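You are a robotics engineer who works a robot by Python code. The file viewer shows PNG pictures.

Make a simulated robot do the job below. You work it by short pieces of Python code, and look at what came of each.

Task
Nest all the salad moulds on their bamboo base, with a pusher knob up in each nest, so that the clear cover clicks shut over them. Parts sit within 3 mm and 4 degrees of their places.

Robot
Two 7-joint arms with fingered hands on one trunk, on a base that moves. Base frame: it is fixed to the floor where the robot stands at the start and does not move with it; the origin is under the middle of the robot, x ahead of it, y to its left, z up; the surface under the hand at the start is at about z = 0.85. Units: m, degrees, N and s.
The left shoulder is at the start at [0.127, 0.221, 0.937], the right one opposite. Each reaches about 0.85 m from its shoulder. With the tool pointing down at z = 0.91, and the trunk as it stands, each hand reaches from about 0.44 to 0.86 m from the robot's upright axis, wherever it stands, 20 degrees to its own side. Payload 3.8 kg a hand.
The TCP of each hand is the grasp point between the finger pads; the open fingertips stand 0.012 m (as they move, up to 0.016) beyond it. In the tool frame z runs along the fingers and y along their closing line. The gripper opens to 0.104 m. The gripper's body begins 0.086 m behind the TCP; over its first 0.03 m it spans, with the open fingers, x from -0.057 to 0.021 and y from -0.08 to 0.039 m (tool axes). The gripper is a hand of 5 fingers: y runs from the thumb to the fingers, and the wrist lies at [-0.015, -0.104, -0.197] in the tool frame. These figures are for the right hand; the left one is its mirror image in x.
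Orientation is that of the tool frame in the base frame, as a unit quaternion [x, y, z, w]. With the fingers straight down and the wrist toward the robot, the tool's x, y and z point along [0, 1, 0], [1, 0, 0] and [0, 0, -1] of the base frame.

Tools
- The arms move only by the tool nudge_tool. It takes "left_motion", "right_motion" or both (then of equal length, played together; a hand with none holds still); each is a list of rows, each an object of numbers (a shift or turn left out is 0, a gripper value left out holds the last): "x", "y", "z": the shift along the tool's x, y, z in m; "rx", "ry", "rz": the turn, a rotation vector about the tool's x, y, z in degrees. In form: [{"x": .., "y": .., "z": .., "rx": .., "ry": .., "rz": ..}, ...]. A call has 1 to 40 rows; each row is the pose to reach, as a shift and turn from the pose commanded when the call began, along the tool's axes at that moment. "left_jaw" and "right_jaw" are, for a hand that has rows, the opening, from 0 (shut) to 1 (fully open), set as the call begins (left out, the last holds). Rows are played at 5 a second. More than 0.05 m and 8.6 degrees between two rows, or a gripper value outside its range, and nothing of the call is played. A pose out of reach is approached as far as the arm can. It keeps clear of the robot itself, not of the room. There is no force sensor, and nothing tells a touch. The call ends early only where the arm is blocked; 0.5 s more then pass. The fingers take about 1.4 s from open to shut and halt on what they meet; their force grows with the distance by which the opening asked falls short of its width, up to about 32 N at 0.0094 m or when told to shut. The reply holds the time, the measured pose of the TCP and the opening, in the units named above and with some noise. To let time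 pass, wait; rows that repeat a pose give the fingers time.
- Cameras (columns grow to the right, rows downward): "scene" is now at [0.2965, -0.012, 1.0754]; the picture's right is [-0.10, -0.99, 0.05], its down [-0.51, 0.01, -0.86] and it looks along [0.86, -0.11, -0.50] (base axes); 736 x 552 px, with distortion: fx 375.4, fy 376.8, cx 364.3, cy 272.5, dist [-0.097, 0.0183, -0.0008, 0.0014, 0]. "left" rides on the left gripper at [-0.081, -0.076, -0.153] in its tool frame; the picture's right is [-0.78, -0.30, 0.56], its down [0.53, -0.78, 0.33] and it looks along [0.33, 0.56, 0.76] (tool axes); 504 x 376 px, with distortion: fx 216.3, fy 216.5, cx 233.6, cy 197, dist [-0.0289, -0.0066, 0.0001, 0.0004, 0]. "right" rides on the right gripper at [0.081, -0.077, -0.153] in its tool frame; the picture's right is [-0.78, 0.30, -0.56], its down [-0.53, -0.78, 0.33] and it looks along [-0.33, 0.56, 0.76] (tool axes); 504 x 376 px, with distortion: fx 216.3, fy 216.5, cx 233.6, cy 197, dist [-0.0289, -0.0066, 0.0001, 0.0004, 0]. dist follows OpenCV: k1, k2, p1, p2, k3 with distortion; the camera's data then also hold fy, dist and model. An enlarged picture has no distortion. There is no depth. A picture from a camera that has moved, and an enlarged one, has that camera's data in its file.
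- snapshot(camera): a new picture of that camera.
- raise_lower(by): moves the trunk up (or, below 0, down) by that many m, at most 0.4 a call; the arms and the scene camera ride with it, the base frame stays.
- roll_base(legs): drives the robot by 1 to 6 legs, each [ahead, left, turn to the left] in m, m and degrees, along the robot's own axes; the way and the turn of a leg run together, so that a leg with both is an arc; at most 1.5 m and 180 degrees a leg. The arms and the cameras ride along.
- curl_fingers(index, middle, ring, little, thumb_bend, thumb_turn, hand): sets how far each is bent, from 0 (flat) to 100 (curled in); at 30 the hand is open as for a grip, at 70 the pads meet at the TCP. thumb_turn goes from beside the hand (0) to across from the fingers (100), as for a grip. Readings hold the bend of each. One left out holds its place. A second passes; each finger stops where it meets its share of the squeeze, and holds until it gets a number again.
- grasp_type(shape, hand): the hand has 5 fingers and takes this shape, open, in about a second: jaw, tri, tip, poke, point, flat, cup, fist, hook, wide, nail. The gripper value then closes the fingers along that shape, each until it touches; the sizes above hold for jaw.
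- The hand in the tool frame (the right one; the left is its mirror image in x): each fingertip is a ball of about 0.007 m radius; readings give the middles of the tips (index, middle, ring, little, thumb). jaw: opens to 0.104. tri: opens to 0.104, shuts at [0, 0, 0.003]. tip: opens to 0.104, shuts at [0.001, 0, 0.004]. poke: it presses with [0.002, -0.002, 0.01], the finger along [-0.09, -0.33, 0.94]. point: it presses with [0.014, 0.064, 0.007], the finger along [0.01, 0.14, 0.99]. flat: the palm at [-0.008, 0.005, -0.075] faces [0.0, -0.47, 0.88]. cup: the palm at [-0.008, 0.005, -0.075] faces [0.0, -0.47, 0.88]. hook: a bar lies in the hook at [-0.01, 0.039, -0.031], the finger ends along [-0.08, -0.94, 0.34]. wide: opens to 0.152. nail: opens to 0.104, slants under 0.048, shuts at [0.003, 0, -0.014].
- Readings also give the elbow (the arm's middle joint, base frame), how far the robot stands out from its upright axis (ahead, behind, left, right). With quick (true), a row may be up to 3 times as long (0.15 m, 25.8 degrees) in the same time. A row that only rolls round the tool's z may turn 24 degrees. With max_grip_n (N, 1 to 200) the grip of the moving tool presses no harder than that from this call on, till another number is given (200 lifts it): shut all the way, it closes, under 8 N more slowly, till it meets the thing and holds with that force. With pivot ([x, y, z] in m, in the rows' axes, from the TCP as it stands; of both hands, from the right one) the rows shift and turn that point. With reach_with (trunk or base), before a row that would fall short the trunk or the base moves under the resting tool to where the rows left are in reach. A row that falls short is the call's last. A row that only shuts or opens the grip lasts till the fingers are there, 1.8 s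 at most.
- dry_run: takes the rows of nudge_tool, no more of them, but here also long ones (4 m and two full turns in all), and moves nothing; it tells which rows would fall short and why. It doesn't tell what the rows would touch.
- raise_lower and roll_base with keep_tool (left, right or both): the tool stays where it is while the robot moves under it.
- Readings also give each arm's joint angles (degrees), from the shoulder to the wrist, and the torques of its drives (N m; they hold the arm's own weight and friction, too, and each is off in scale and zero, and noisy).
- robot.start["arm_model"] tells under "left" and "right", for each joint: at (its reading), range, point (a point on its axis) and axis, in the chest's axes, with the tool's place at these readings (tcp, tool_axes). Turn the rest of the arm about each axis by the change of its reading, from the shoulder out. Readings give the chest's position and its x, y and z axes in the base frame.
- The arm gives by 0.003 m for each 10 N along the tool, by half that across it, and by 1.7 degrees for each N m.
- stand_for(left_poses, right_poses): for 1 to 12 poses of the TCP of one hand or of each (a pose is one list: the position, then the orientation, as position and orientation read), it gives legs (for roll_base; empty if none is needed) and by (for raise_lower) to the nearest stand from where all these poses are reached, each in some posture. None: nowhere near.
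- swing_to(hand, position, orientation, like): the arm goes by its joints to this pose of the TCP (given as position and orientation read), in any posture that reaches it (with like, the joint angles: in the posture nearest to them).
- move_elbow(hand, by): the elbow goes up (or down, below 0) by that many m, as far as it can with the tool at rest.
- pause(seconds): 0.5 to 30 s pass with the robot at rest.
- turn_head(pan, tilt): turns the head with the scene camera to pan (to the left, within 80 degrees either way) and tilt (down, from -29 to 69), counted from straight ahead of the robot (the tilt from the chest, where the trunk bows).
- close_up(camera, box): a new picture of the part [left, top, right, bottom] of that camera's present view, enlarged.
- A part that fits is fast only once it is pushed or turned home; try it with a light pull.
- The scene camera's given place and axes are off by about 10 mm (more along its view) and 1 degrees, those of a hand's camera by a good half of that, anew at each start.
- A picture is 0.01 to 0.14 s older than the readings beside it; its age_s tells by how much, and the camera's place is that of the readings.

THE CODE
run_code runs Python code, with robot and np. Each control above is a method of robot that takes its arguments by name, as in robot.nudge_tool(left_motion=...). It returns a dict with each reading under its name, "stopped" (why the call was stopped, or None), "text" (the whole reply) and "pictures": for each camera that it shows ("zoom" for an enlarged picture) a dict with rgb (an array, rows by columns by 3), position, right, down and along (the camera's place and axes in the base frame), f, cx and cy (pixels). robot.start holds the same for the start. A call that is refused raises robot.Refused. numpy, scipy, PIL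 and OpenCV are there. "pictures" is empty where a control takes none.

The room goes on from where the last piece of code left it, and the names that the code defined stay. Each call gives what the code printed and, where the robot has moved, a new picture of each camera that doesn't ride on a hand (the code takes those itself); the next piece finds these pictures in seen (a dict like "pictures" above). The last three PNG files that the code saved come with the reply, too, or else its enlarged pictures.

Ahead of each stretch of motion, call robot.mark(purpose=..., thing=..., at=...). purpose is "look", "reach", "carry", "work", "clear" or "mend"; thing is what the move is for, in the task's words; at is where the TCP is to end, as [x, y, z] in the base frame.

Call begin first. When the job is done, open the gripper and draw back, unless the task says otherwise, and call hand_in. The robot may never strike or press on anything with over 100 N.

Request:
begin()

```text
The code runs in /workdir/runs/start0.
time: 0.0
left_position: [0.4546, 0.4087, 1.1126]
left_orientation: [0.707, 0.707, 0.0, 0.0]
left_width: 0.1038
left_shape: jaw
left_bend: [30.0, 30.0, 30.0, 30.0, 30.0, 97.0]
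left_fingertips: [[-0.0065, 0.0586, 0.0033], [0.0112, 0.0592, 0.0045], [0.0277, 0.0597, 0.0], [0.0429, 0.0565, -0.0184], [-0.0005, -0.0589, 0.0022]]
left_joint angles: [158.3, 72.3, -71.3, 90.0, 92.3, -115.2, 18.6]
left_joint torques: [7.2, -7.74, 4.6, -0.66, -0.25, 0.85, 0.04]
left_elbow: [0.2066, 0.4931, 1.0217]
right_position: [0.5511, -0.0712, 1.1189]
right_orientation: [0.707, 0.707, 0.0, 0.0]
right_width: 0.1037
right_shape: jaw
right_bend: [30.0, 30.0, 30.0, 30.0, 30.0, 97.0]
right_fingertips: [[0.0064, 0.0591, 0.0032], [-0.0106, 0.0586, 0.0035], [-0.0281, 0.0583, 0.0001], [-0.0423, 0.0561, -0.0191], [0.0002, -0.0595, 0.0015]]
right_joint angles: [144.3, 22.2, -60.2, 79.3, -102.7, 114.9, -127.5]
right_joint torques: [13.52, 0.83, 5.98, -2.04, -0.59, -0.65, -0.01]
right_elbow: [0.3627, -0.3044, 1.0874]
trunk travel left (down, up): [-0.05, 0.406]
robot x, y, heading: [-0.0016, 0.0014, 0.2]
stands out: [0.628, 0.316, 0.554, 0.386]
chest position: [0.0904, -0.0012, 0.9527]
chest axes: [[0.9097, 0.0, -0.4153], [0.0, 1.0, -0.0001], [0.4153, 0.0001, 0.9097]]
head pan, tilt: [-6.5, 5.9]
at 0 s; pictures: scene
```

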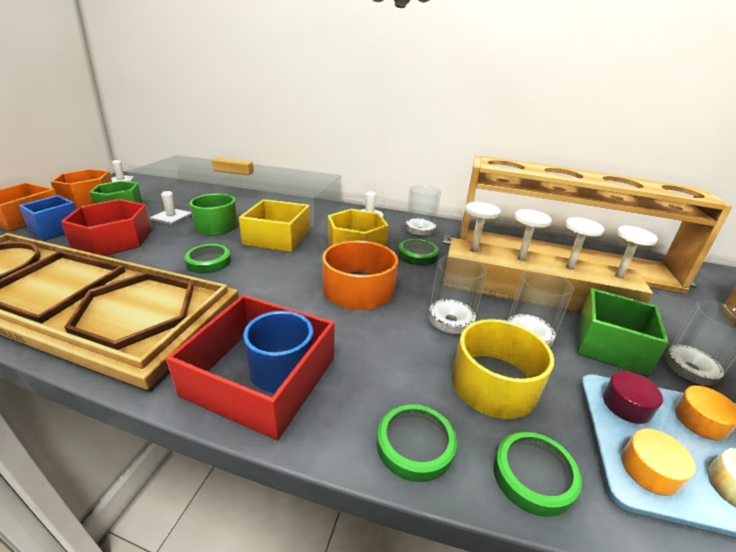

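```python
import numpy as np, cv2, json
from PIL import Image
print(robot.start.keys())
print(json.dumps(robot.start['arm_model'],default=str)[:3000])
p0=robot.start['pictures']['scene']
print({k:v for k,v in p0.items() if k!='rgb'})
l=robot.snapshot(camera='left'); r=robot.snapshot(camera='right')
Image.fromarray(l['pictures']['left']['rgb']).save('l0.png')
Image.fromarray(r['pictures']['right']['rgb']).save('r0.png')
robot.mark(purpose='look',thing='bamboo base and salad moulds',at=[0.55,-0.07,1.12])
h=robot.turn_head(pan=25,tilt=8)
print(h['text'])
```

```text
dict_keys(['stopped', 'text', 'time', 'left_position', 'left_orientation', 'left_width', 'left_shape', 'left_bend', 'left_fingertips', 'left_joint angles', 'left_joint torques', 'left_elbow', 'right_position', 'right_orientation', 'right_width', 'right_shape', 'right_bend', 'right_fingertips', 'right_joint angles', 'right_joint torques', 'right_elbow', 'trunk travel left (down, up)', 'robot x, y, heading', 'stands out', 'chest position', 'chest axes', 'head pan, tilt', 'pictures', 'arm_model'])
{"left": {"at": [158.32, 72.28, -71.3, 90.01, 92.29, -115.17, 18.59], "range": [[-66.0, 170.0], [-23.0, 147.0], [-147.0, 147.0], [2.0, 144.0], [-164.0, 164.0], [-115.0, 115.0], [-172.0, 172.0]], "point": [[0.0396, 0.152, 0.0001], [0.0396, 0.221, 0.0002], [0.0494, 0.3045, 0.0249], [0.0734, 0.4906, 0.1111], [0.0804, 0.4885, 0.2199], [0.0882, 0.4242, 0.4333], [0.1365, 0.4242, 0.4071]], "axis": [[0.0, -1.0, -0.0001], [-0.9294, -0.0001, 0.369], [-0.1123, -0.9525, -0.283], [0.9931, -0.0975, -0.0658], [-0.035, 0.2885, -0.9568], [-0.1519, -0.9478, -0.2802], [-0.8791, 0.0, 0.4766]], "slides": [false, false, false, false, false, false, false], "tcp": [0.2651, 0.4092, 0.2972], "tool_axes": [[0.0, 1.0, 0.0], [0.9097, 0.0, 0.4152], [0.4152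, 0.0, -0.9097]]}, "right": {"at": [144.27, 22.15, -60.21, 79.27, -102.68, 114.94, -127.47], "range": [[-66.0, 170.0], [-23.0, 147.0], [-147.0, 147.0], [2.0, 144.0], [-164.0, 164.0], [-115.0, 115.0], [-172.0, 172.0]], "point": [[0.0396, -0.1522, 0.0001], [0.0396, -0.2212, 0.0001], [0.0869, -0.2542, 0.066], [0.1912, -0.3075, 0.2362], [0.1967, -0.2474, 0.327], [0.1726, -0.0869, 0.48], [0.221, -0.0869, 0.4538]], "axis": [[0.0, -1.0, -0.0001], [0.812, 0.0001, -0.5837], [0.5406, -0.3771, 0.752], [-0.814, -0.4602, 0.3545], [-0.108, 0.7195, 0.6861], [-0.3782, 0.6085, -0.6977], [0.8792, 0.0001, -0.4765]], "slides": [false, false, false, false, false, false, false], "tcp": [0.3496, -0.0719, 0.3439], "tool_axes": [[0.0, 1.0, 0.0002], [0.9096, -0.0001, 0.4154], [0.4154, 0.0002, -0.9096]]}}
{'position': array([ 0.2965, -0.012 ,  1.0754]), 'right': array([-0.1031, -0.9936,  0.0472]), 'down': array([-0.5066,  0.0116, -0.8621]), 'along': array([ 0.856 , -0.1127, -0.5045]), 'f': 375.4, 'cx': 364.3, 'cy': 272.5, 'fy': 376.8, 'dist': array([-0.097 ,  0.0183, -0.0008,  0.0014,  0.    ]), 'model': 'radial', 'age_s': 0.035}
time: 1.4
left_position: [0.4546, 0.4087, 1.1126]
left_orientation: [0.707, 0.707, 0.0, 0.0]
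left_width: 0.1038
left_shape: jaw
left_bend: [30.0, 30.0, 30.0, 30.0, 30.0, 97.0]
left_fingertips: [[-0.0065, 0.0586, 0.0033], [0.0112, 0.0592, 0.0045], [0.0277, 0.0597, 0.0], [0.0429, 0.0565, -0.0184], [-0.0005, -0.0589, 0.0022]]
left_joint angles: [158.3, 72.3, -71.3, 90.0, 92.3, -115.2, 18.6]
left_joint torques: [7.14, -7.8, 4.66, -0.77, -0.26, 0.86, 0.04]
left_elbow: [0.2066, 0.4931, 1.0217]
right_position: [0.5511, -0.0712, 1.1189]
right_orientation: [0.707, 0.707, 0.0, 0.0]
right_width: 0.1037
right_shape: jaw
right_bend: [30.0, 30.0, 30.0, 30.0, 30.0, 97.0]
right_fingertips: [[0.0064, 0.0591, 0.0032], [-0.0106, 0.0586, 0.0035], [-0.0281, 0.0583, 0.0001], [-0.0423, 0.0561, -0.0191], [0.0002, -0.0595, 0.0015]]
right_joint angles: [144.3, 22.1, -60.2, 79.3, -102.7, 114.9, -127.5]
right_joint torques: [13.28, 0.33, 6.09, -1.73, -0.57, -0.68, -0.02]
right_elbow: [0.3627, -0.3044, 1.0874]
trunk travel left (down, up): [-0.05, 0.406]
robot x, y, heading: [-0.0016, 0.0014, 0.2]
stands out: [0.628, 0.316, 0.554, 0.386]
chest position: [0.0904, -0.0012, 0.9527]
chest axes: [[0.9097, 0.0, -0.4153], [0.0, 1.0, -0.0001], [0.4153, 0.0001, 0.9097]]
head pan, tilt: [24.9, 7.9]
at 1 s; pictures: scene, l0.png, r0.png
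```

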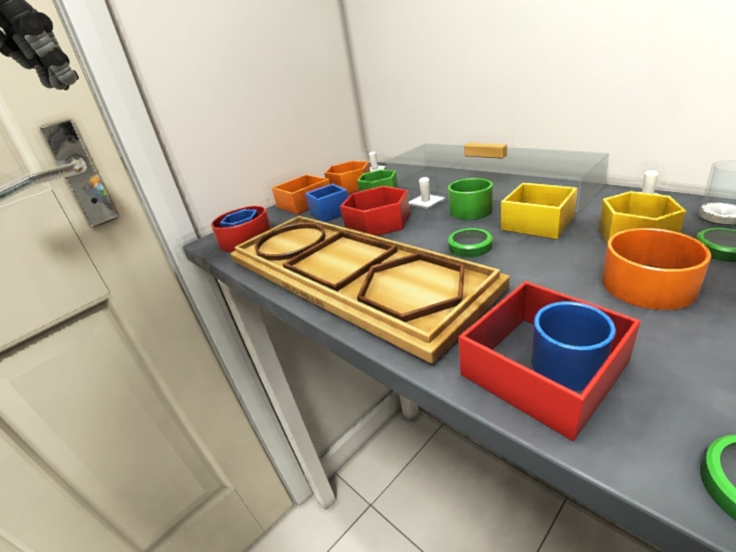

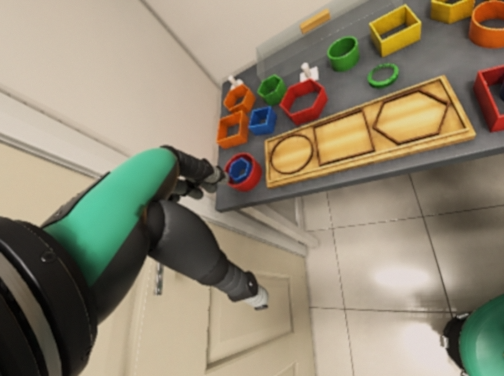

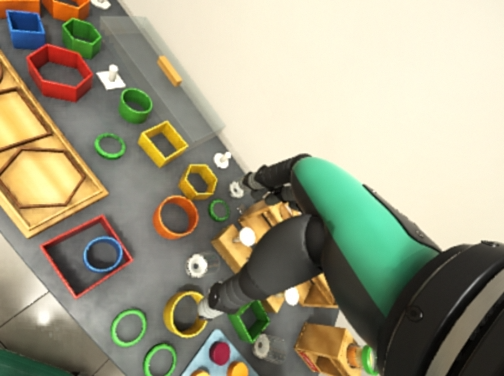

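```python
import pickle
S={}
S['s0']=robot.start['pictures']['scene']
S['s1']=seen['scene']
S['l0']=l['pictures']['left']; S['r0']=r['pictures']['right']
def cu(cam,box,name):
    z=robot.close_up(camera=cam,box=box)
    p=z['pictures']['zoom']; S[name]=p
    Image.fromarray(p['rgb']).save(name+'.png')
    return p
p=cu('scene',[200,130,460,325],'z1')
print({k:v for k,v in p.items() if k!='rgb'}, p['rgb'].shape)
p=cu('scene',[350,110,736,330],'z2')
p=cu('scene',[220,190,540,400],'z3')
```

```text
{'position': array([0.2869, 0.0454, 1.0757]), 'right': array([ 0.3834, -0.9069, -0.175 ]), 'down': array([-0.5252, -0.0582, -0.849 ]), 'along': array([ 0.7597,  0.4174, -0.4986]), 'f': 1031.7, 'cx': 467.8, 'cy': 403.0, 'age_s': 0.04} (550, 736, 3)
at 1 s; pictures: z1.png, z2.png, z3.png
```

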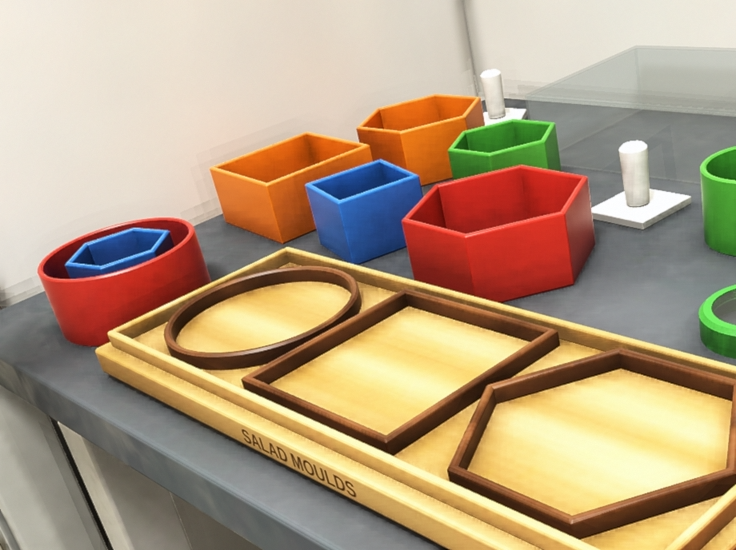

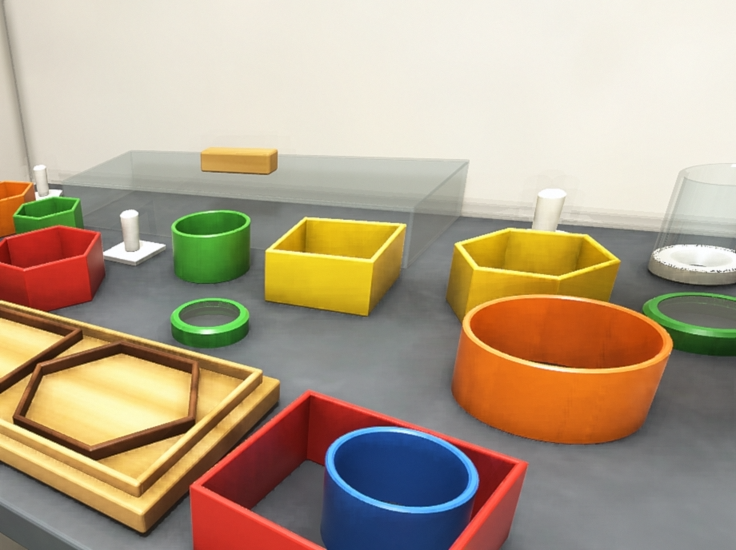

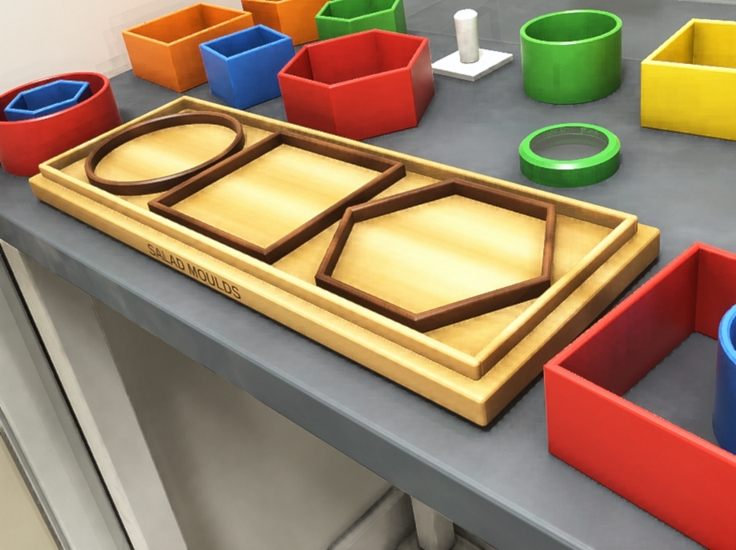

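```python
def Kd(p):
    K=np.array([[p['f'],0,p['cx']],[0,p.get('fy',p['f']),p['cy']],[0,0,1.]])
    d=np.array(p.get('dist',np.zeros(5)),float)
    return K,d
def Rcam(p):
    R=np.array([p['right'],p['down'],p['along']],float).T
    u,_,vt=np.linalg.svd(R); return u@vt
def ray(p,uv):
    K,d=Kd(p)
    n=cv2.undistortPointsIter(np.array(uv,float).reshape(-1,1,2),K,d,None,None,(3,50,1e-10)).reshape(-1,2)
    v=np.c_[n,np.ones(len(n))]@Rcam(p).T
    return v/np.linalg.norm(v,axis=1)[:,None]
def bp(p,uv,z):
    v=ray(p,uv); o=np.array(p['position'])
    return o+v*((z-o[2])/v[:,2])[:,None]
def proj(p,X):
    K,d=Kd(p); Xc=(np.array(X,float).reshape(-1,3)-p['position'])@Rcam(p)
    x=Xc[:,0]/Xc[:,2]; y=Xc[:,1]/Xc[:,2]; r2=x*x+y*y
    k=1+d[0]*r2+d[1]*r2*r2
    xd=x*k+2*d[2]*x*y+d[3]*(r2+2*x*x); yd=y*k+d[2]*(r2+2*y*y)+2*d[3]*x*y
    return np.c_[K[0,0]*xd+K[0,2],K[1,1]*yd+K[1,2]]
def tri(obs):
    A=np.zeros((3,3));b=np.zeros(3)
    for p,uv in obs:
        v=ray(p,uv)[0];M=np.eye(3)-np.outer(v,v);A+=M;b+=M@p['position']
    X=np.linalg.solve(A,b)
    return X,[np.round(proj(p,X)[0]-uv,1) for p,uv in obs]
np.set_printoptions(precision=4,suppress=True,linewidth=160)
print('red sq top corners')
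for a,b in [((244,295),(526,281)),((335,322),(640,320)),((274,398),(579,398)),((167,357),(459,337))]:
    print(tri([(S['s0'],a),(S['s1'],b)]))
print(tri([(S['s0'],(244,295)),(S['s1'],(526,281)),(S['r0'],(103,215))]))
print(tri([(S['s0'],(335,322)),(S['s1'],(640,320)),(S['r0'],(133,260))]))
print(tri([(S['s0'],(274,398)),(S['s1'],(579,398)),(S['r0'],(75,298))]))
print(tri([(S['s0'],(167,357)),(S['s1'],(459,337)),(S['r0'],(41,248))]))
print('bottom', tri([(S['s0'],(276,440)),(S['s1'],(574,440))]))
print('table edge',bp(S['s1'],[(184,246),(400,370),(600,485)],0.85), bp(S['s0'],[(0,365),(460,525)],0.85))
print('base',bp(S['s1'],[(233,260),(432,364),(509,289)],0.85))
for n,uv in dict(redR=(240,215),orS=(301,185),bluS=(327,192),orH=(347,167),grH=(377,177),redH=(375,198),grR=(470,185),yeS=(540,195),yeH=(642,204),orR=(658,247),bluR=(574,324),redS=(550,330)).items():
    print(n,bp(S['s1'],[uv],0.895))
for n,uv in dict(yeR=(506,347),grS=(625,313)).items():
    print(n,bp(S['s0'],[uv],0.895))
print('pushers',bp(S['s1'],[(375,168),(426,202),(648,207)],0.853))
print('cover',bp(S['s1'],[(425,144),(608,153),(577,183),(385,163)],0.91))
```

```text
red sq top corners
(array([0.5536, 0.051 , 0.9033]), [array([0.1, 0.9]), array([ 0. , -0.9])])
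(array([ 0.513 , -0.0212,  0.9055]), [array([0.1, 1.2]), array([-0. , -1.4])])
(array([0.4486, 0.0171, 0.8988]), [array([0.1, 3.9]), array([ 0.1, -4.1])])
(array([0.4854, 0.091 , 0.8993]), [array([0. , 2.6]), array([ 0.1, -2.5])])
(array([0.5795, 0.0503, 0.8866]), [array([7.9, 0.2]), array([ 1.4, -0.9]), array([-5.3, -1.8])])
(array([ 0.5397, -0.0284,  0.8855]), [array([7.5, 0.1]), array([-1. , -1.6]), array([-3.4, -1.2])])
(array([0.4625, 0.0142, 0.8835]), [array([8.7, 2.5]), array([ 0.9, -4.1]), array([-4.6, -1. ])])
(array([0.4994, 0.0909, 0.8871]), [array([10.6,  1.7]), array([ 4.5, -2.2]), array([-8.8, -1.7])])
bottom (array([0.4376, 0.017 , 0.875 ]), [array([0.2, 2.9]), array([-0. , -3.1])])
table edge [[0.6778 0.6031 0.85  ]
 [0.4889 0.142  0.85  ]
 [0.4267 0.0002 0.85  ]] [[ 0.533   0.2612  0.85  ]
 [ 0.393  -0.0879  0.85  ]]
base [[0.6416 0.4551 0.85  ]
 [0.5011 0.1182 0.85  ]
 [0.6176 0.068  0.85  ]]
redR [[0.7039 0.4735 0.895 ]]
orS [[0.8337 0.4369 0.895 ]]
bluS [[0.7914 0.3602 0.895 ]]
orH [[0.9276 0.3881 0.895 ]]
grH [[0.8554 0.2972 0.895 ]]
redH [[0.7585 0.2627 0.895 ]]
grR [[0.8006 0.1349 0.895 ]]
yeS [[0.7585 0.0433 0.895 ]]
yeH [[ 0.7301 -0.0611  0.895 ]]
orR [[ 0.6322 -0.0565  0.895 ]]
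bluR [[0.5146 0.0171 0.895 ]]
redS [[0.5056 0.0325 0.895 ]]
yeR [[ 0.4918 -0.1464  0.895 ]]
grS [[ 0.5265 -0.2768  0.895 ]]
pushers [[ 1.0533  0.3861  0.853 ]
 [ 0.845   0.2141  0.853 ]
 [ 0.823  -0.091   0.853 ]]
cover [[ 0.9975  0.2501  0.91  ]
 [ 0.8772 -0.0437  0.91  ]
 [ 0.7568  0.0033  0.91  ]
 [ 0.8833  0.2905  0.91  ]]
at 1 s; pictures: none, as the robot has not moved
```

```python
import time, os
print(os.cpu_count())
SZ={'scene':(736,552),'left':(504,376),'right':(504,376)}
def hires(cam,box=None,zoom=3,name=None):
    W,H=SZ[cam]
    if box is None: box=[0,0,W,H]
    box=[max(0,box[0]),max(0,box[1]),min(W,box[2]),min(H,box[3])]
    tw,th=W/zoom,H/zoom
    nx=max(1,int(np.ceil((box[2]-box[0]-tw)/(tw*0.85)))+1); ny=max(1,int(np.ceil((box[3]-box[1]-th)/(th*0.85)))+1)
    xs=np.linspace(box[0],box[2]-tw,nx) if nx>1 else [np.clip((box[0]+box[2]-tw)/2,0,W-tw)]
    ys=np.linspace(box[1],box[3]-th,ny) if ny>1 else [np.clip((box[1]+box[3]-th)/2,0,H-th)]
    T=[]
    for y in ys:
        for x in xs:
            T.append(robot.close_up(camera=cam,box=[int(round(x)),int(round(y)),int(round(x+tw)),int(round(y+th))])['pictures']['zoom'])
    F=float(np.median([t['f'] for t in T]))
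    x0=min((0-t['cx'])/t['f'] for t in T);x1=max((t['rgb'].shape[1]-1-t['cx'])/t['f'] for t in T)
    y0=min((0-t['cy'])/t['f'] for t in T);y1=max((t['rgb'].shape[0]-1-t['cy'])/t['f'] for t in T)
    w,h=int((x1-x0)*F)+1,int((y1-y0)*F)+1; cx,cy=-x0*F,-y0*F
    acc=np.zeros((h,w,3),np.float32);wt=np.zeros((h,w),np.float32)
    for t in T:
        s=F/t['f'];M=np.array([[s,0,cx-s*t['cx']],[0,s,cy-s*t['cy']]])
        hh,ww=t['rgb'].shape[:2]
        m=np.outer(np.minimum(np.arange(hh)+1,hh-np.arange(hh)).clip(0,40),np.minimum(np.arange(ww)+1,ww-np.arange(ww)).clip(0,40)).astype(np.float32)
        a=cv2.warpAffine(t['rgb'].astype(np.float32),M,(w,h),flags=cv2.INTER_LINEAR,borderMode=cv2.BORDER_REPLICATE);mm=cv2.warpAffine(m,M,(w,h))
        acc+=a*mm[...,None];wt+=mm
    p=dict(rgb=(acc/np.maximum(wt,1e-6)[...,None]).clip(0,255).astype(np.uint8),f=F,cx=cx,cy=cy,cam=cam)
    for k in ['position','right','down','along']: p[k]=np.mean([t[k] for t in T],axis=0)
    p['spread']=np.ptp([t['position'] for t in T],axis=0)
    if name: S[name]=p
    return p
def save(p,name,maxw=1500,crop=None):
    im=p['rgb'] if isinstance(p,dict) else p
    if crop is not None: im=im[max(0,int(crop[1])):int(crop[3]),max(0,int(crop[0])):int(crop[2])]
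    s=min(1,maxw/max(im.shape[:2]))
    if s<1: im=cv2.resize(im,None,fx=s,fy=s,interpolation=cv2.INTER_AREA)
    Image.fromarray(im).save(name+'.png'); return s
t=time.time()
a=hires('scene',[150,100,736,480],3,'S1');print(time.time()-t,a['rgb'].shape,a['f'],a['spread'])
a=hires('left',[190,0,504,230],4,'L0');print(time.time()-t,a['rgb'].shape,a['f'],a['spread'])
a=hires('right',[0,0,330,376],4,'R0');print(time.time()-t,a['rgb'].shape,a['f'],a['spread'])
print(save(S['S1'],'a',2000),save(S['L0'],'b',2000),save(S['R0'],'c',2000))
```

```text
2
10.610796928405762 (1208, 1816, 3) 1055.8 [0. 0. 0.]
16.20233702659607 (1062, 1429, 3) 807.2 [0. 0. 0.]
25.679202795028687 (1569, 1373, 3) 803.2 [0. 0. 0.]
1 1 1
at 1 s; pictures: a.png, b.png, c.png
```

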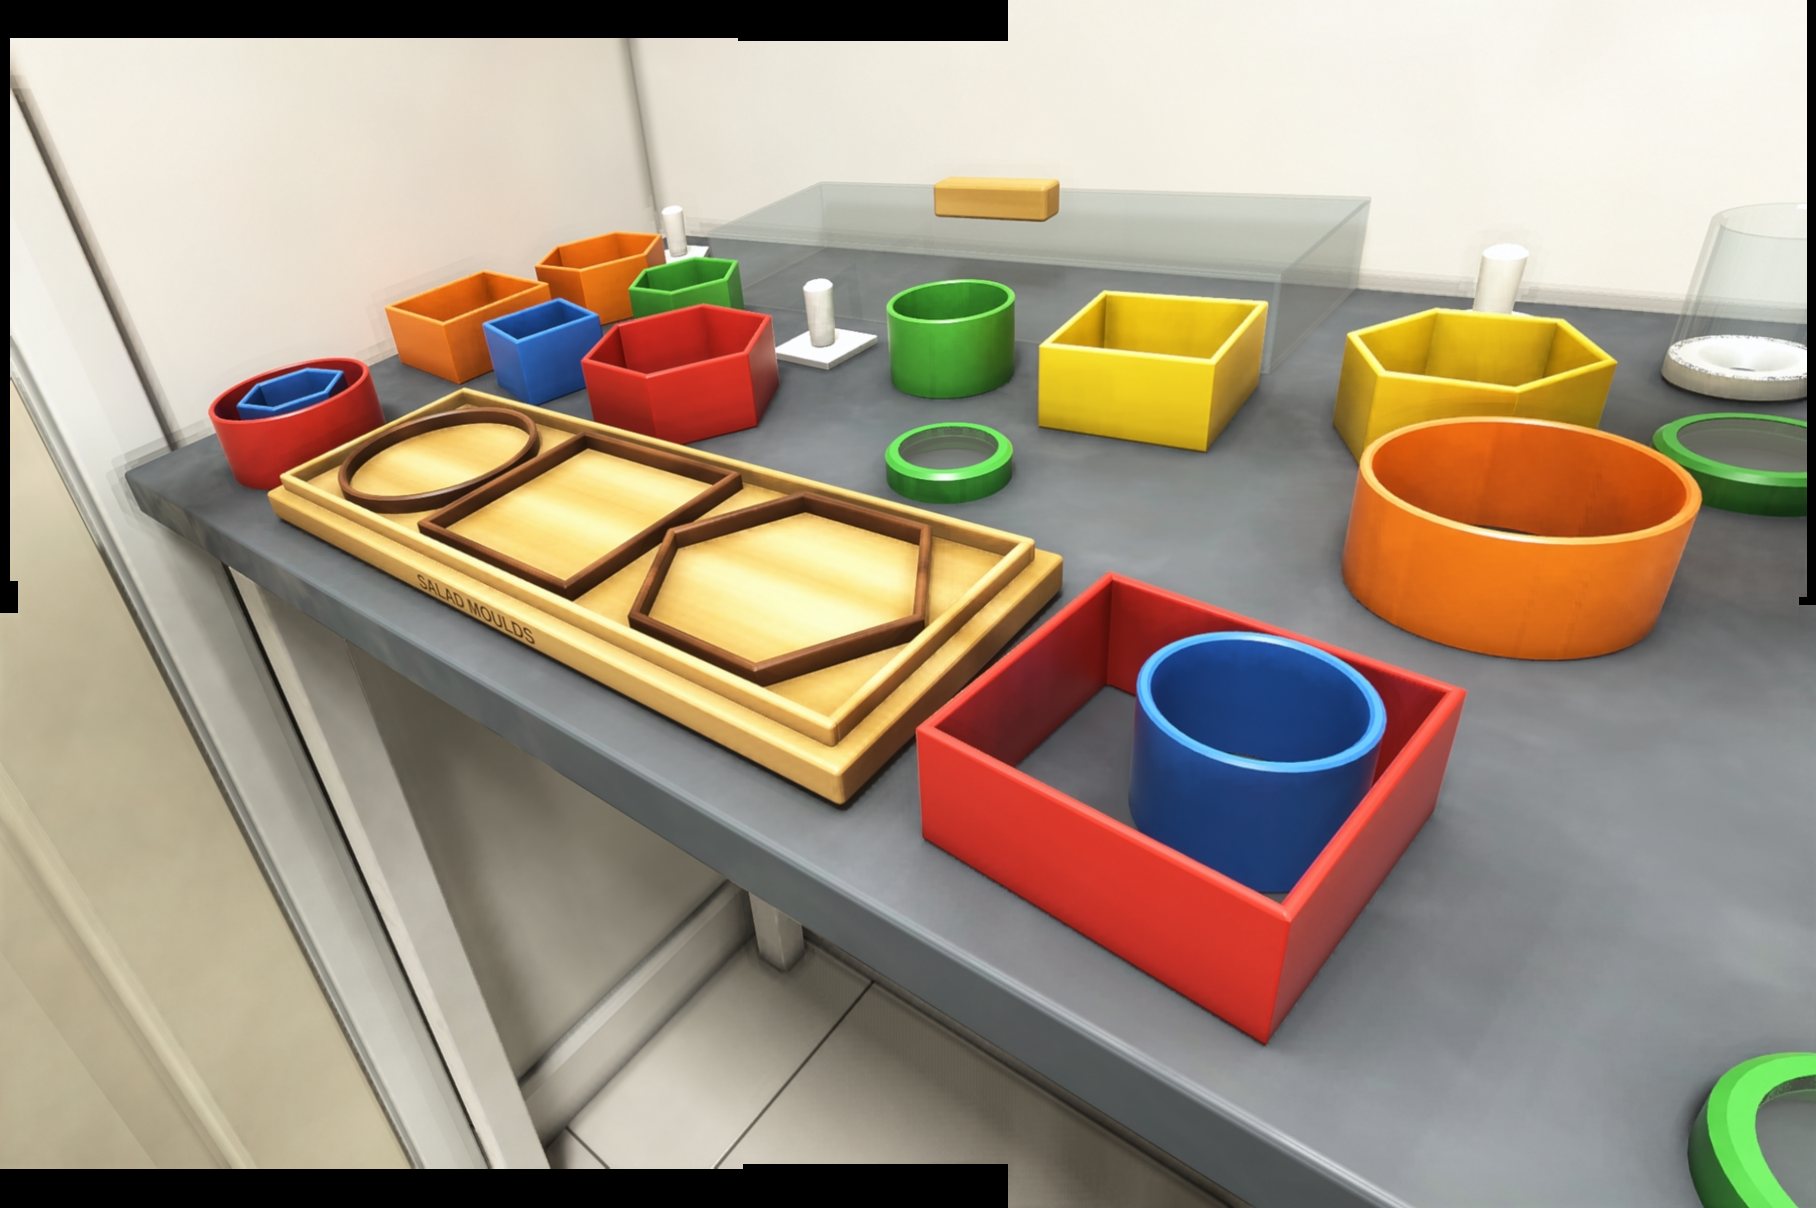

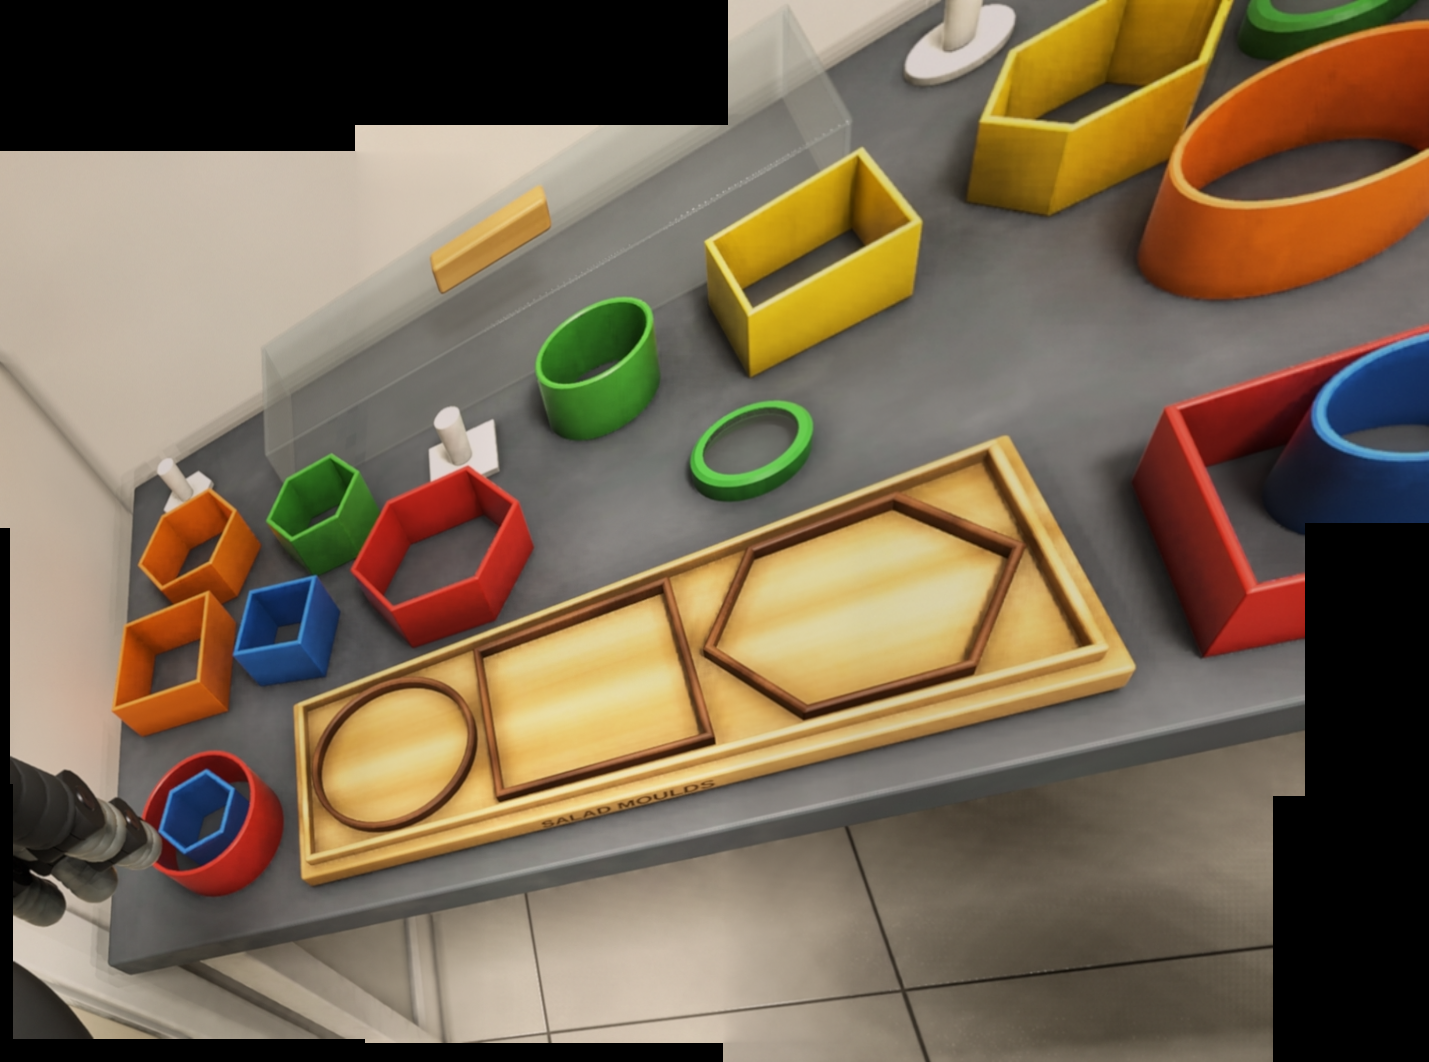

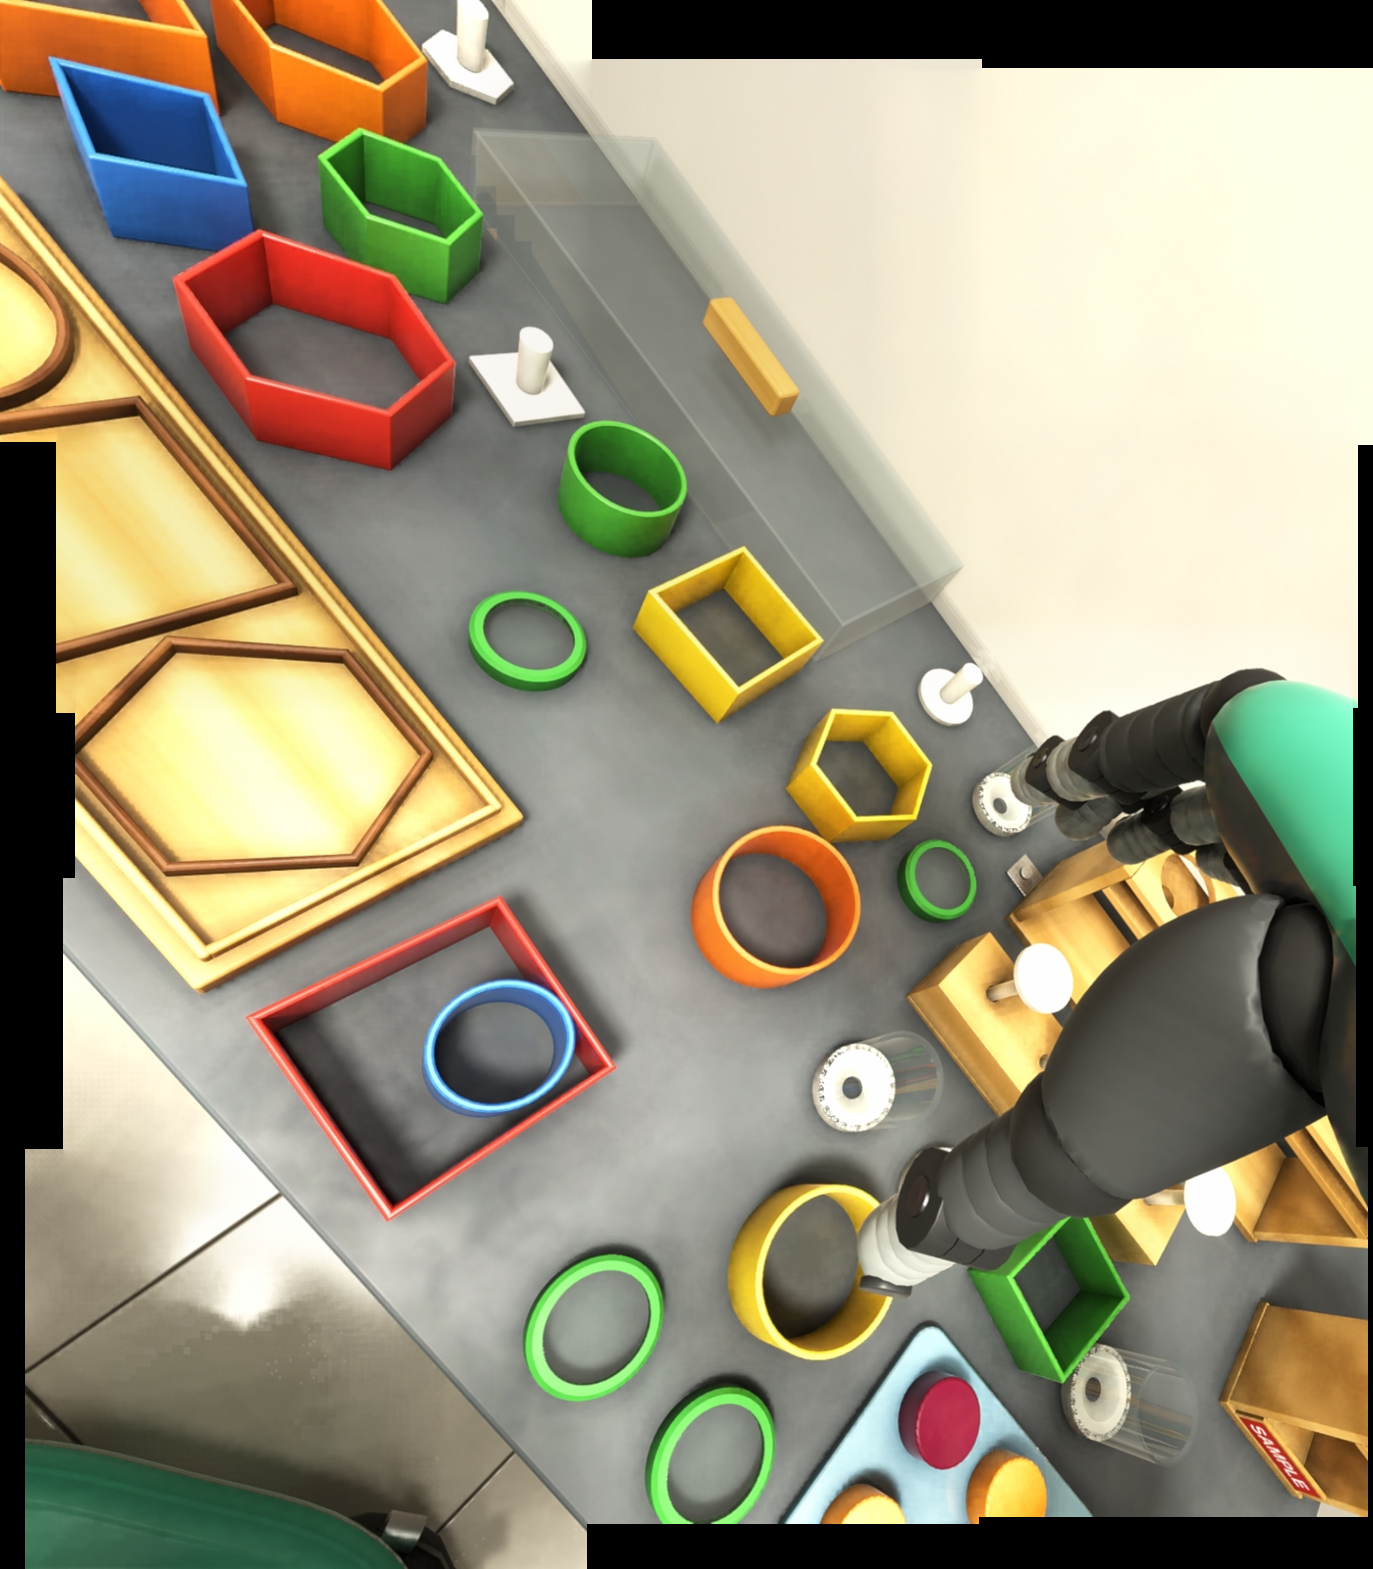

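```python
from scipy.optimize import least_squares
from scipy.spatial.transform import Rotation as Rot
for k in ['s0','s1']: S[k]['cam']='scene'
S['l0']['cam']='left';S['r0']['cam']='right'
pts={
'rsA':{'S1':(1112,574),'R0':(501,898),'L0':(1168,408),'s0':(244,295)},
'rsB':{'S1':(1467,691),'R0':(615,1067),'s0':(335,322)},
'rsC':{'S1':(1289,917),'R0':(388,1220),'s0':(274,399)},
'rsD':{'S1':(918,732),'R0':(247,1018),'L0':(1249,593),'s0':(167,357)},
'rsDb':{'S1':(923,838),'L0':(1203,657)},
'ysFL':{'S1':(1105,292),'L0':(706,242),'R0':(744,547)},
'ysFR':{'S1':(1268,302),'L0':(862,149),'R0':(823,641)},
'ysNR':{'S1':(1213,364),'L0':(922,221),'R0':(739,690)},
'ysNL':{'S1':(1039,345),'L0':(750,316),'R0':(651,592)},
'ysNRb':{'S1':(1206,450),'L0':(913,294),'R0':(718,722)},
'ysNLb':{'S1':(1039,427),'L0':(750,375),'R0':(635,627)},
'hexR':{'S1':(925,522),'L0':(1024,545),'R0':(432,754)},
'bFR':{'S1':(1062,556),'L0':(1008,436),'R0':(523,817)},
'bNR':{'S1':(841,773),'L0':(1136,668),'R0':(202,990)},
'bNL':{'S1':(268,492),'L0':(301,876)},
'bFL':{'S1':(466,389),'L0':(296,704)},
'sqFR':{'S1':(741,475),'L0':(668,578),'R0':(297,589)},
'sqFL':{'S1':(584,435),'L0':(474,651),'R0':(139,397)},
'knobS':{'S1':(818,284),'L0':(447,416),'R0':(535,339)},
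'knobH':{'S1':(672,209),'L0':(166,465),'R0':(472,8)},
'knobR':{'S1':(1505,251),'R0':(973,672)},
'tabNL':{'S1':(126,472),'L0':(109,941)},
'covFL':{'S1':(821,182),'R0':(655,138),'L0':(327,303)},
'covFR':{'S1':(1370,198),'R0':(962,566),'L0':(787,5)},
'covNR':{'S1':(1281,273),'R0':(843,626),'L0':(851,121)},
'covNL':{'S1':(708,232),'R0':(474,129),'L0':(262,349)},
}
pts['covFL'].pop('L0')
CAL={c:np.zeros(6) for c in SZ}
def cor(p,cal=None):
    c=(cal or CAL)[p['cam']]; R=Rcam(p); q=dict(p)
    q['position']=np.array(p['position'])+R@c[:3]; R2=R@Rot.from_rotvec(c[3:]).as_matrix()
    q['right'],q['down'],q['along']=R2.T
    return q
names=list(pts)
X0=np.array([tri([(S[v],uv) for v,uv in pts[n].items()])[0] for n in names])
PRI={'scene':np.r_[.007,.007,.012,[np.radians(.8)]*3],'left':np.r_[.004,.004,.007,[np.radians(.5)]*3]};PRI['right']=PRI['left']
def res(x):
    cal={c:x[6*i:6*i+6] for i,c in enumerate(SZ)};X=x[18:].reshape(-1,3);r=[]
    V={v:cor(S[v],cal) for v in ['S1','L0','R0','s0']}
    for n,P in zip(names,X):
        for v,uv in pts[n].items(): r+=list((proj(V[v],P)[0]-uv)/(1.5 if v!='s0' else 1))
    for c in SZ: r+=list(cal[c]/PRI[c])
    P=dict(zip(names,X))
    for g in [['rsA','rsB','rsC','rsD','ysFL','ysFR','ysNR','ysNL'],['rsDb','ysNRb','ysNLb','tabNL'],['knobS','knobH','knobR'],['hexR','sqFR','sqFL']]:
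        z=np.array([P[k][2] for k in g]); r+=list((z-z.mean())/0.0007)
    return np.array(r)
o=least_squares(res,np.r_[np.zeros(18),X0.ravel()],loss='soft_l1',x_scale=0.01)
for i,c in enumerate(SZ): CAL[c]=o.x[6*i:6*i+6];print(c,CAL[c][:3]*1000,np.degrees(CAL[c][3:]))
P=dict(zip(names,o.x[18:].reshape(-1,3)))
d=P['bNL']-P['bNR'];th=np.arctan2(d[1],d[0])-np.pi/2;print('heading',np.degrees(th))
U=np.array([np.cos(th),np.sin(th),0]);Vv=np.array([-np.sin(th),np.cos(th),0])
uv_=lambda X:np.array([X@U,X@Vv,X[2]])
for n in names: print(n,P[n],uv_(P[n]),[tuple(np.round(proj(cor(S[v]),P[n])[0]-uv,1)) for v,uv in pts[n].items()])
```

```text
scene [15.4588 -1.4713  4.7031] [ 0.1296  0.1961 -0.1964]
left [-1.101   4.7689 -8.7448] [ 0.1719 -0.2346  0.324 ]
right [ 2.487   3.2545 -2.774 ] [ 0.1832  0.0804 -0.5597]
heading -22.432188967623095
rsA [0.5767 0.038  0.8912] [0.5185 0.2552 0.8912] [(np.float64(-0.6), np.float64(-0.6)), (np.float64(0.5), np.float64(0.3)), (np.float64(0.4), np.float64(0.8)), (np.float64(0.6), np.float64(-0.2))]
rsB [ 0.5365 -0.0386  0.8914] [0.5107 0.169  0.8914] [(np.float64(-0.2), np.float64(0.1)), (np.float64(0.9), np.float64(0.7)), (np.float64(-0.5), np.float64(-0.3))]
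rsC [0.4596 0.0019 0.892 ] [0.4241 0.1772 0.892 ] [(np.float64(0.1), np.float64(0.3)), (np.float64(0.8), np.float64(-0.5)), (np.float64(-0.8), np.float64(0.5))]
rsD [0.4994 0.0788 0.8913] [0.4315 0.2634 0.8913] [(np.float64(-0.3), np.float64(-2.2)), (np.float64(0.5), np.float64(0.4)), (np.float64(0.3), np.float64(1.5)), (np.float64(0.4), np.float64(0.4))]
rsDb [0.4996 0.079  0.8534] [0.4316 0.2637 0.8534] [(np.float64(0.3), np.float64(-0.5)), (np.float64(0.2), np.float64(0.8))]
ysFL [0.8189 0.0521 0.8912] [0.737  0.3606 0.8912] [(np.float64(-1.1), np.float64(0.1)), (np.float64(0.3), np.float64(-0.7)), (np.float64(0.3), np.float64(0.0))]
ysFR [ 0.7972 -0.0135  0.8914] [0.7421 0.2918 0.8914] [(np.float64(-0.2), np.float64(0.6)), (np.float64(0.4), np.float64(-0.5)), (np.float64(-0.0), np.float64(-0.8))]
ysNR [0.7315 0.0083 0.8915] [0.673  0.2868 0.8915] [(np.float64(1.1), np.float64(-1.4)), (np.float64(-1.1), np.float64(0.9)), (np.float64(-0.5), np.float64(2.5))]
ysNL [0.7526 0.0739 0.8915] [0.6675 0.3555 0.8915] [(np.float64(1.4), np.float64(0.6)), (np.float64(-0.3), np.float64(-0.6)), (np.float64(-1.8), np.float64(-0.6))]
ysNRb [0.7313 0.0079 0.8538] [0.673  0.2863 0.8538] [(np.float64(0.5), np.float64(0.0)), (np.float64(-1.0), np.float64(0.2)), (np.float64(-0.0), np.float64(1.2))]
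ysNLb [0.7539 0.0738 0.8534] [0.6687 0.3559 0.8534] [(np.float64(0.8), np.float64(-2.1)), (np.float64(-0.1), np.float64(1.2)), (np.float64(-0.3), np.float64(0.5))]
hexR [0.621  0.0989 0.8761] [0.5363 0.3284 0.8761] [(np.float64(2.1), np.float64(6.9)), (np.float64(-126.2), np.float64(-49.3)), (np.float64(-3.1), np.float64(0.4))]
bFR [0.6199 0.0542 0.8689] [0.5524 0.2867 0.8689] [(np.float64(0.2), np.float64(0.1)), (np.float64(-0.3), np.float64(-0.3)), (np.float64(-0.3), np.float64(0.2))]
bNR [0.504  0.1012 0.8678] [0.4272 0.2858 0.8678] [(np.float64(0.3), np.float64(0.9)), (np.float64(0.2), np.float64(-0.9)), (np.float64(-0.8), np.float64(-1.5))]
bNL [0.6359 0.4208 0.8686] [0.4272 0.6317 0.8686] [(np.float64(-0.1), np.float64(0.1)), (np.float64(-0.0), np.float64(-0.1))]
bFL [0.7459 0.3704 0.8745] [0.5481 0.627  0.8745] [(np.float64(-0.5), np.float64(0.7)), (np.float64(-0.1), np.float64(-1.2))]
sqFR [0.6568 0.1805 0.8754] [0.5382 0.4175 0.8754] [(np.float64(-0.7), np.float64(0.6)), (np.float64(1.0), np.float64(-0.6)), (np.float64(0.2), np.float64(-1.1))]
sqFL [0.6934 0.2709 0.8752] [0.5375 0.515  0.8752] [(np.float64(-0.0), np.float64(-1.6)), (np.float64(-0.5), np.float64(-0.4)), (np.float64(-0.4), np.float64(1.1))]
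knobS [0.8474 0.1979 0.8917] [0.7078 0.5063 0.8917] [(np.float64(-1.1), np.float64(0.2)), (np.float64(0.0), np.float64(-0.1)), (np.float64(0.7), np.float64(0.3))]
knobH [1.0344 0.359  0.8917] [0.8192 0.7266 0.8917] [(np.float64(-0.2), np.float64(1.1)), (np.float64(-0.7), np.float64(-0.8)), (np.float64(-0.1), np.float64(0.3))]
knobR [ 0.8531 -0.1056  0.8914] [0.8289 0.2279 0.8914] [(np.float64(0.1), np.float64(-0.7)), (np.float64(-0.5), np.float64(0.2))]
tabNL [0.6779 0.574  0.8534] [0.4076 0.7892 0.8534] [(np.float64(0.8), np.float64(-1.8)), (np.float64(0.3), np.float64(18.6))]
covFL [1.053  0.2495 0.8986] [0.8781 0.6324 0.8986] [(np.float64(-0.2), np.float64(-0.0)), (np.float64(0.1), np.float64(0.1))]
covFR [ 0.9218 -0.0636  0.8986] [0.8763 0.293  0.8986] [(np.float64(0.0), np.float64(-0.1)), (np.float64(0.4), np.float64(-0.6)), (np.float64(0.5), np.float64(0.5))]
covNR [ 0.8112 -0.0181  0.8982] [0.7567 0.2929 0.8982] [(np.float64(-1.2), np.float64(2.8)), (np.float64(0.7), np.float64(-1.7)), (np.float64(0.9), np.float64(-1.0))]
covNL [0.9408 0.2948 0.8993] [0.7571 0.6315 0.8993] [(np.float64(-0.1), np.float64(-0.6)), (np.float64(0.9), np.float64(-0.9)), (np.float64(2.2), np.float64(102.8))]
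at 1 s; pictures: none, as the robot has not moved
```

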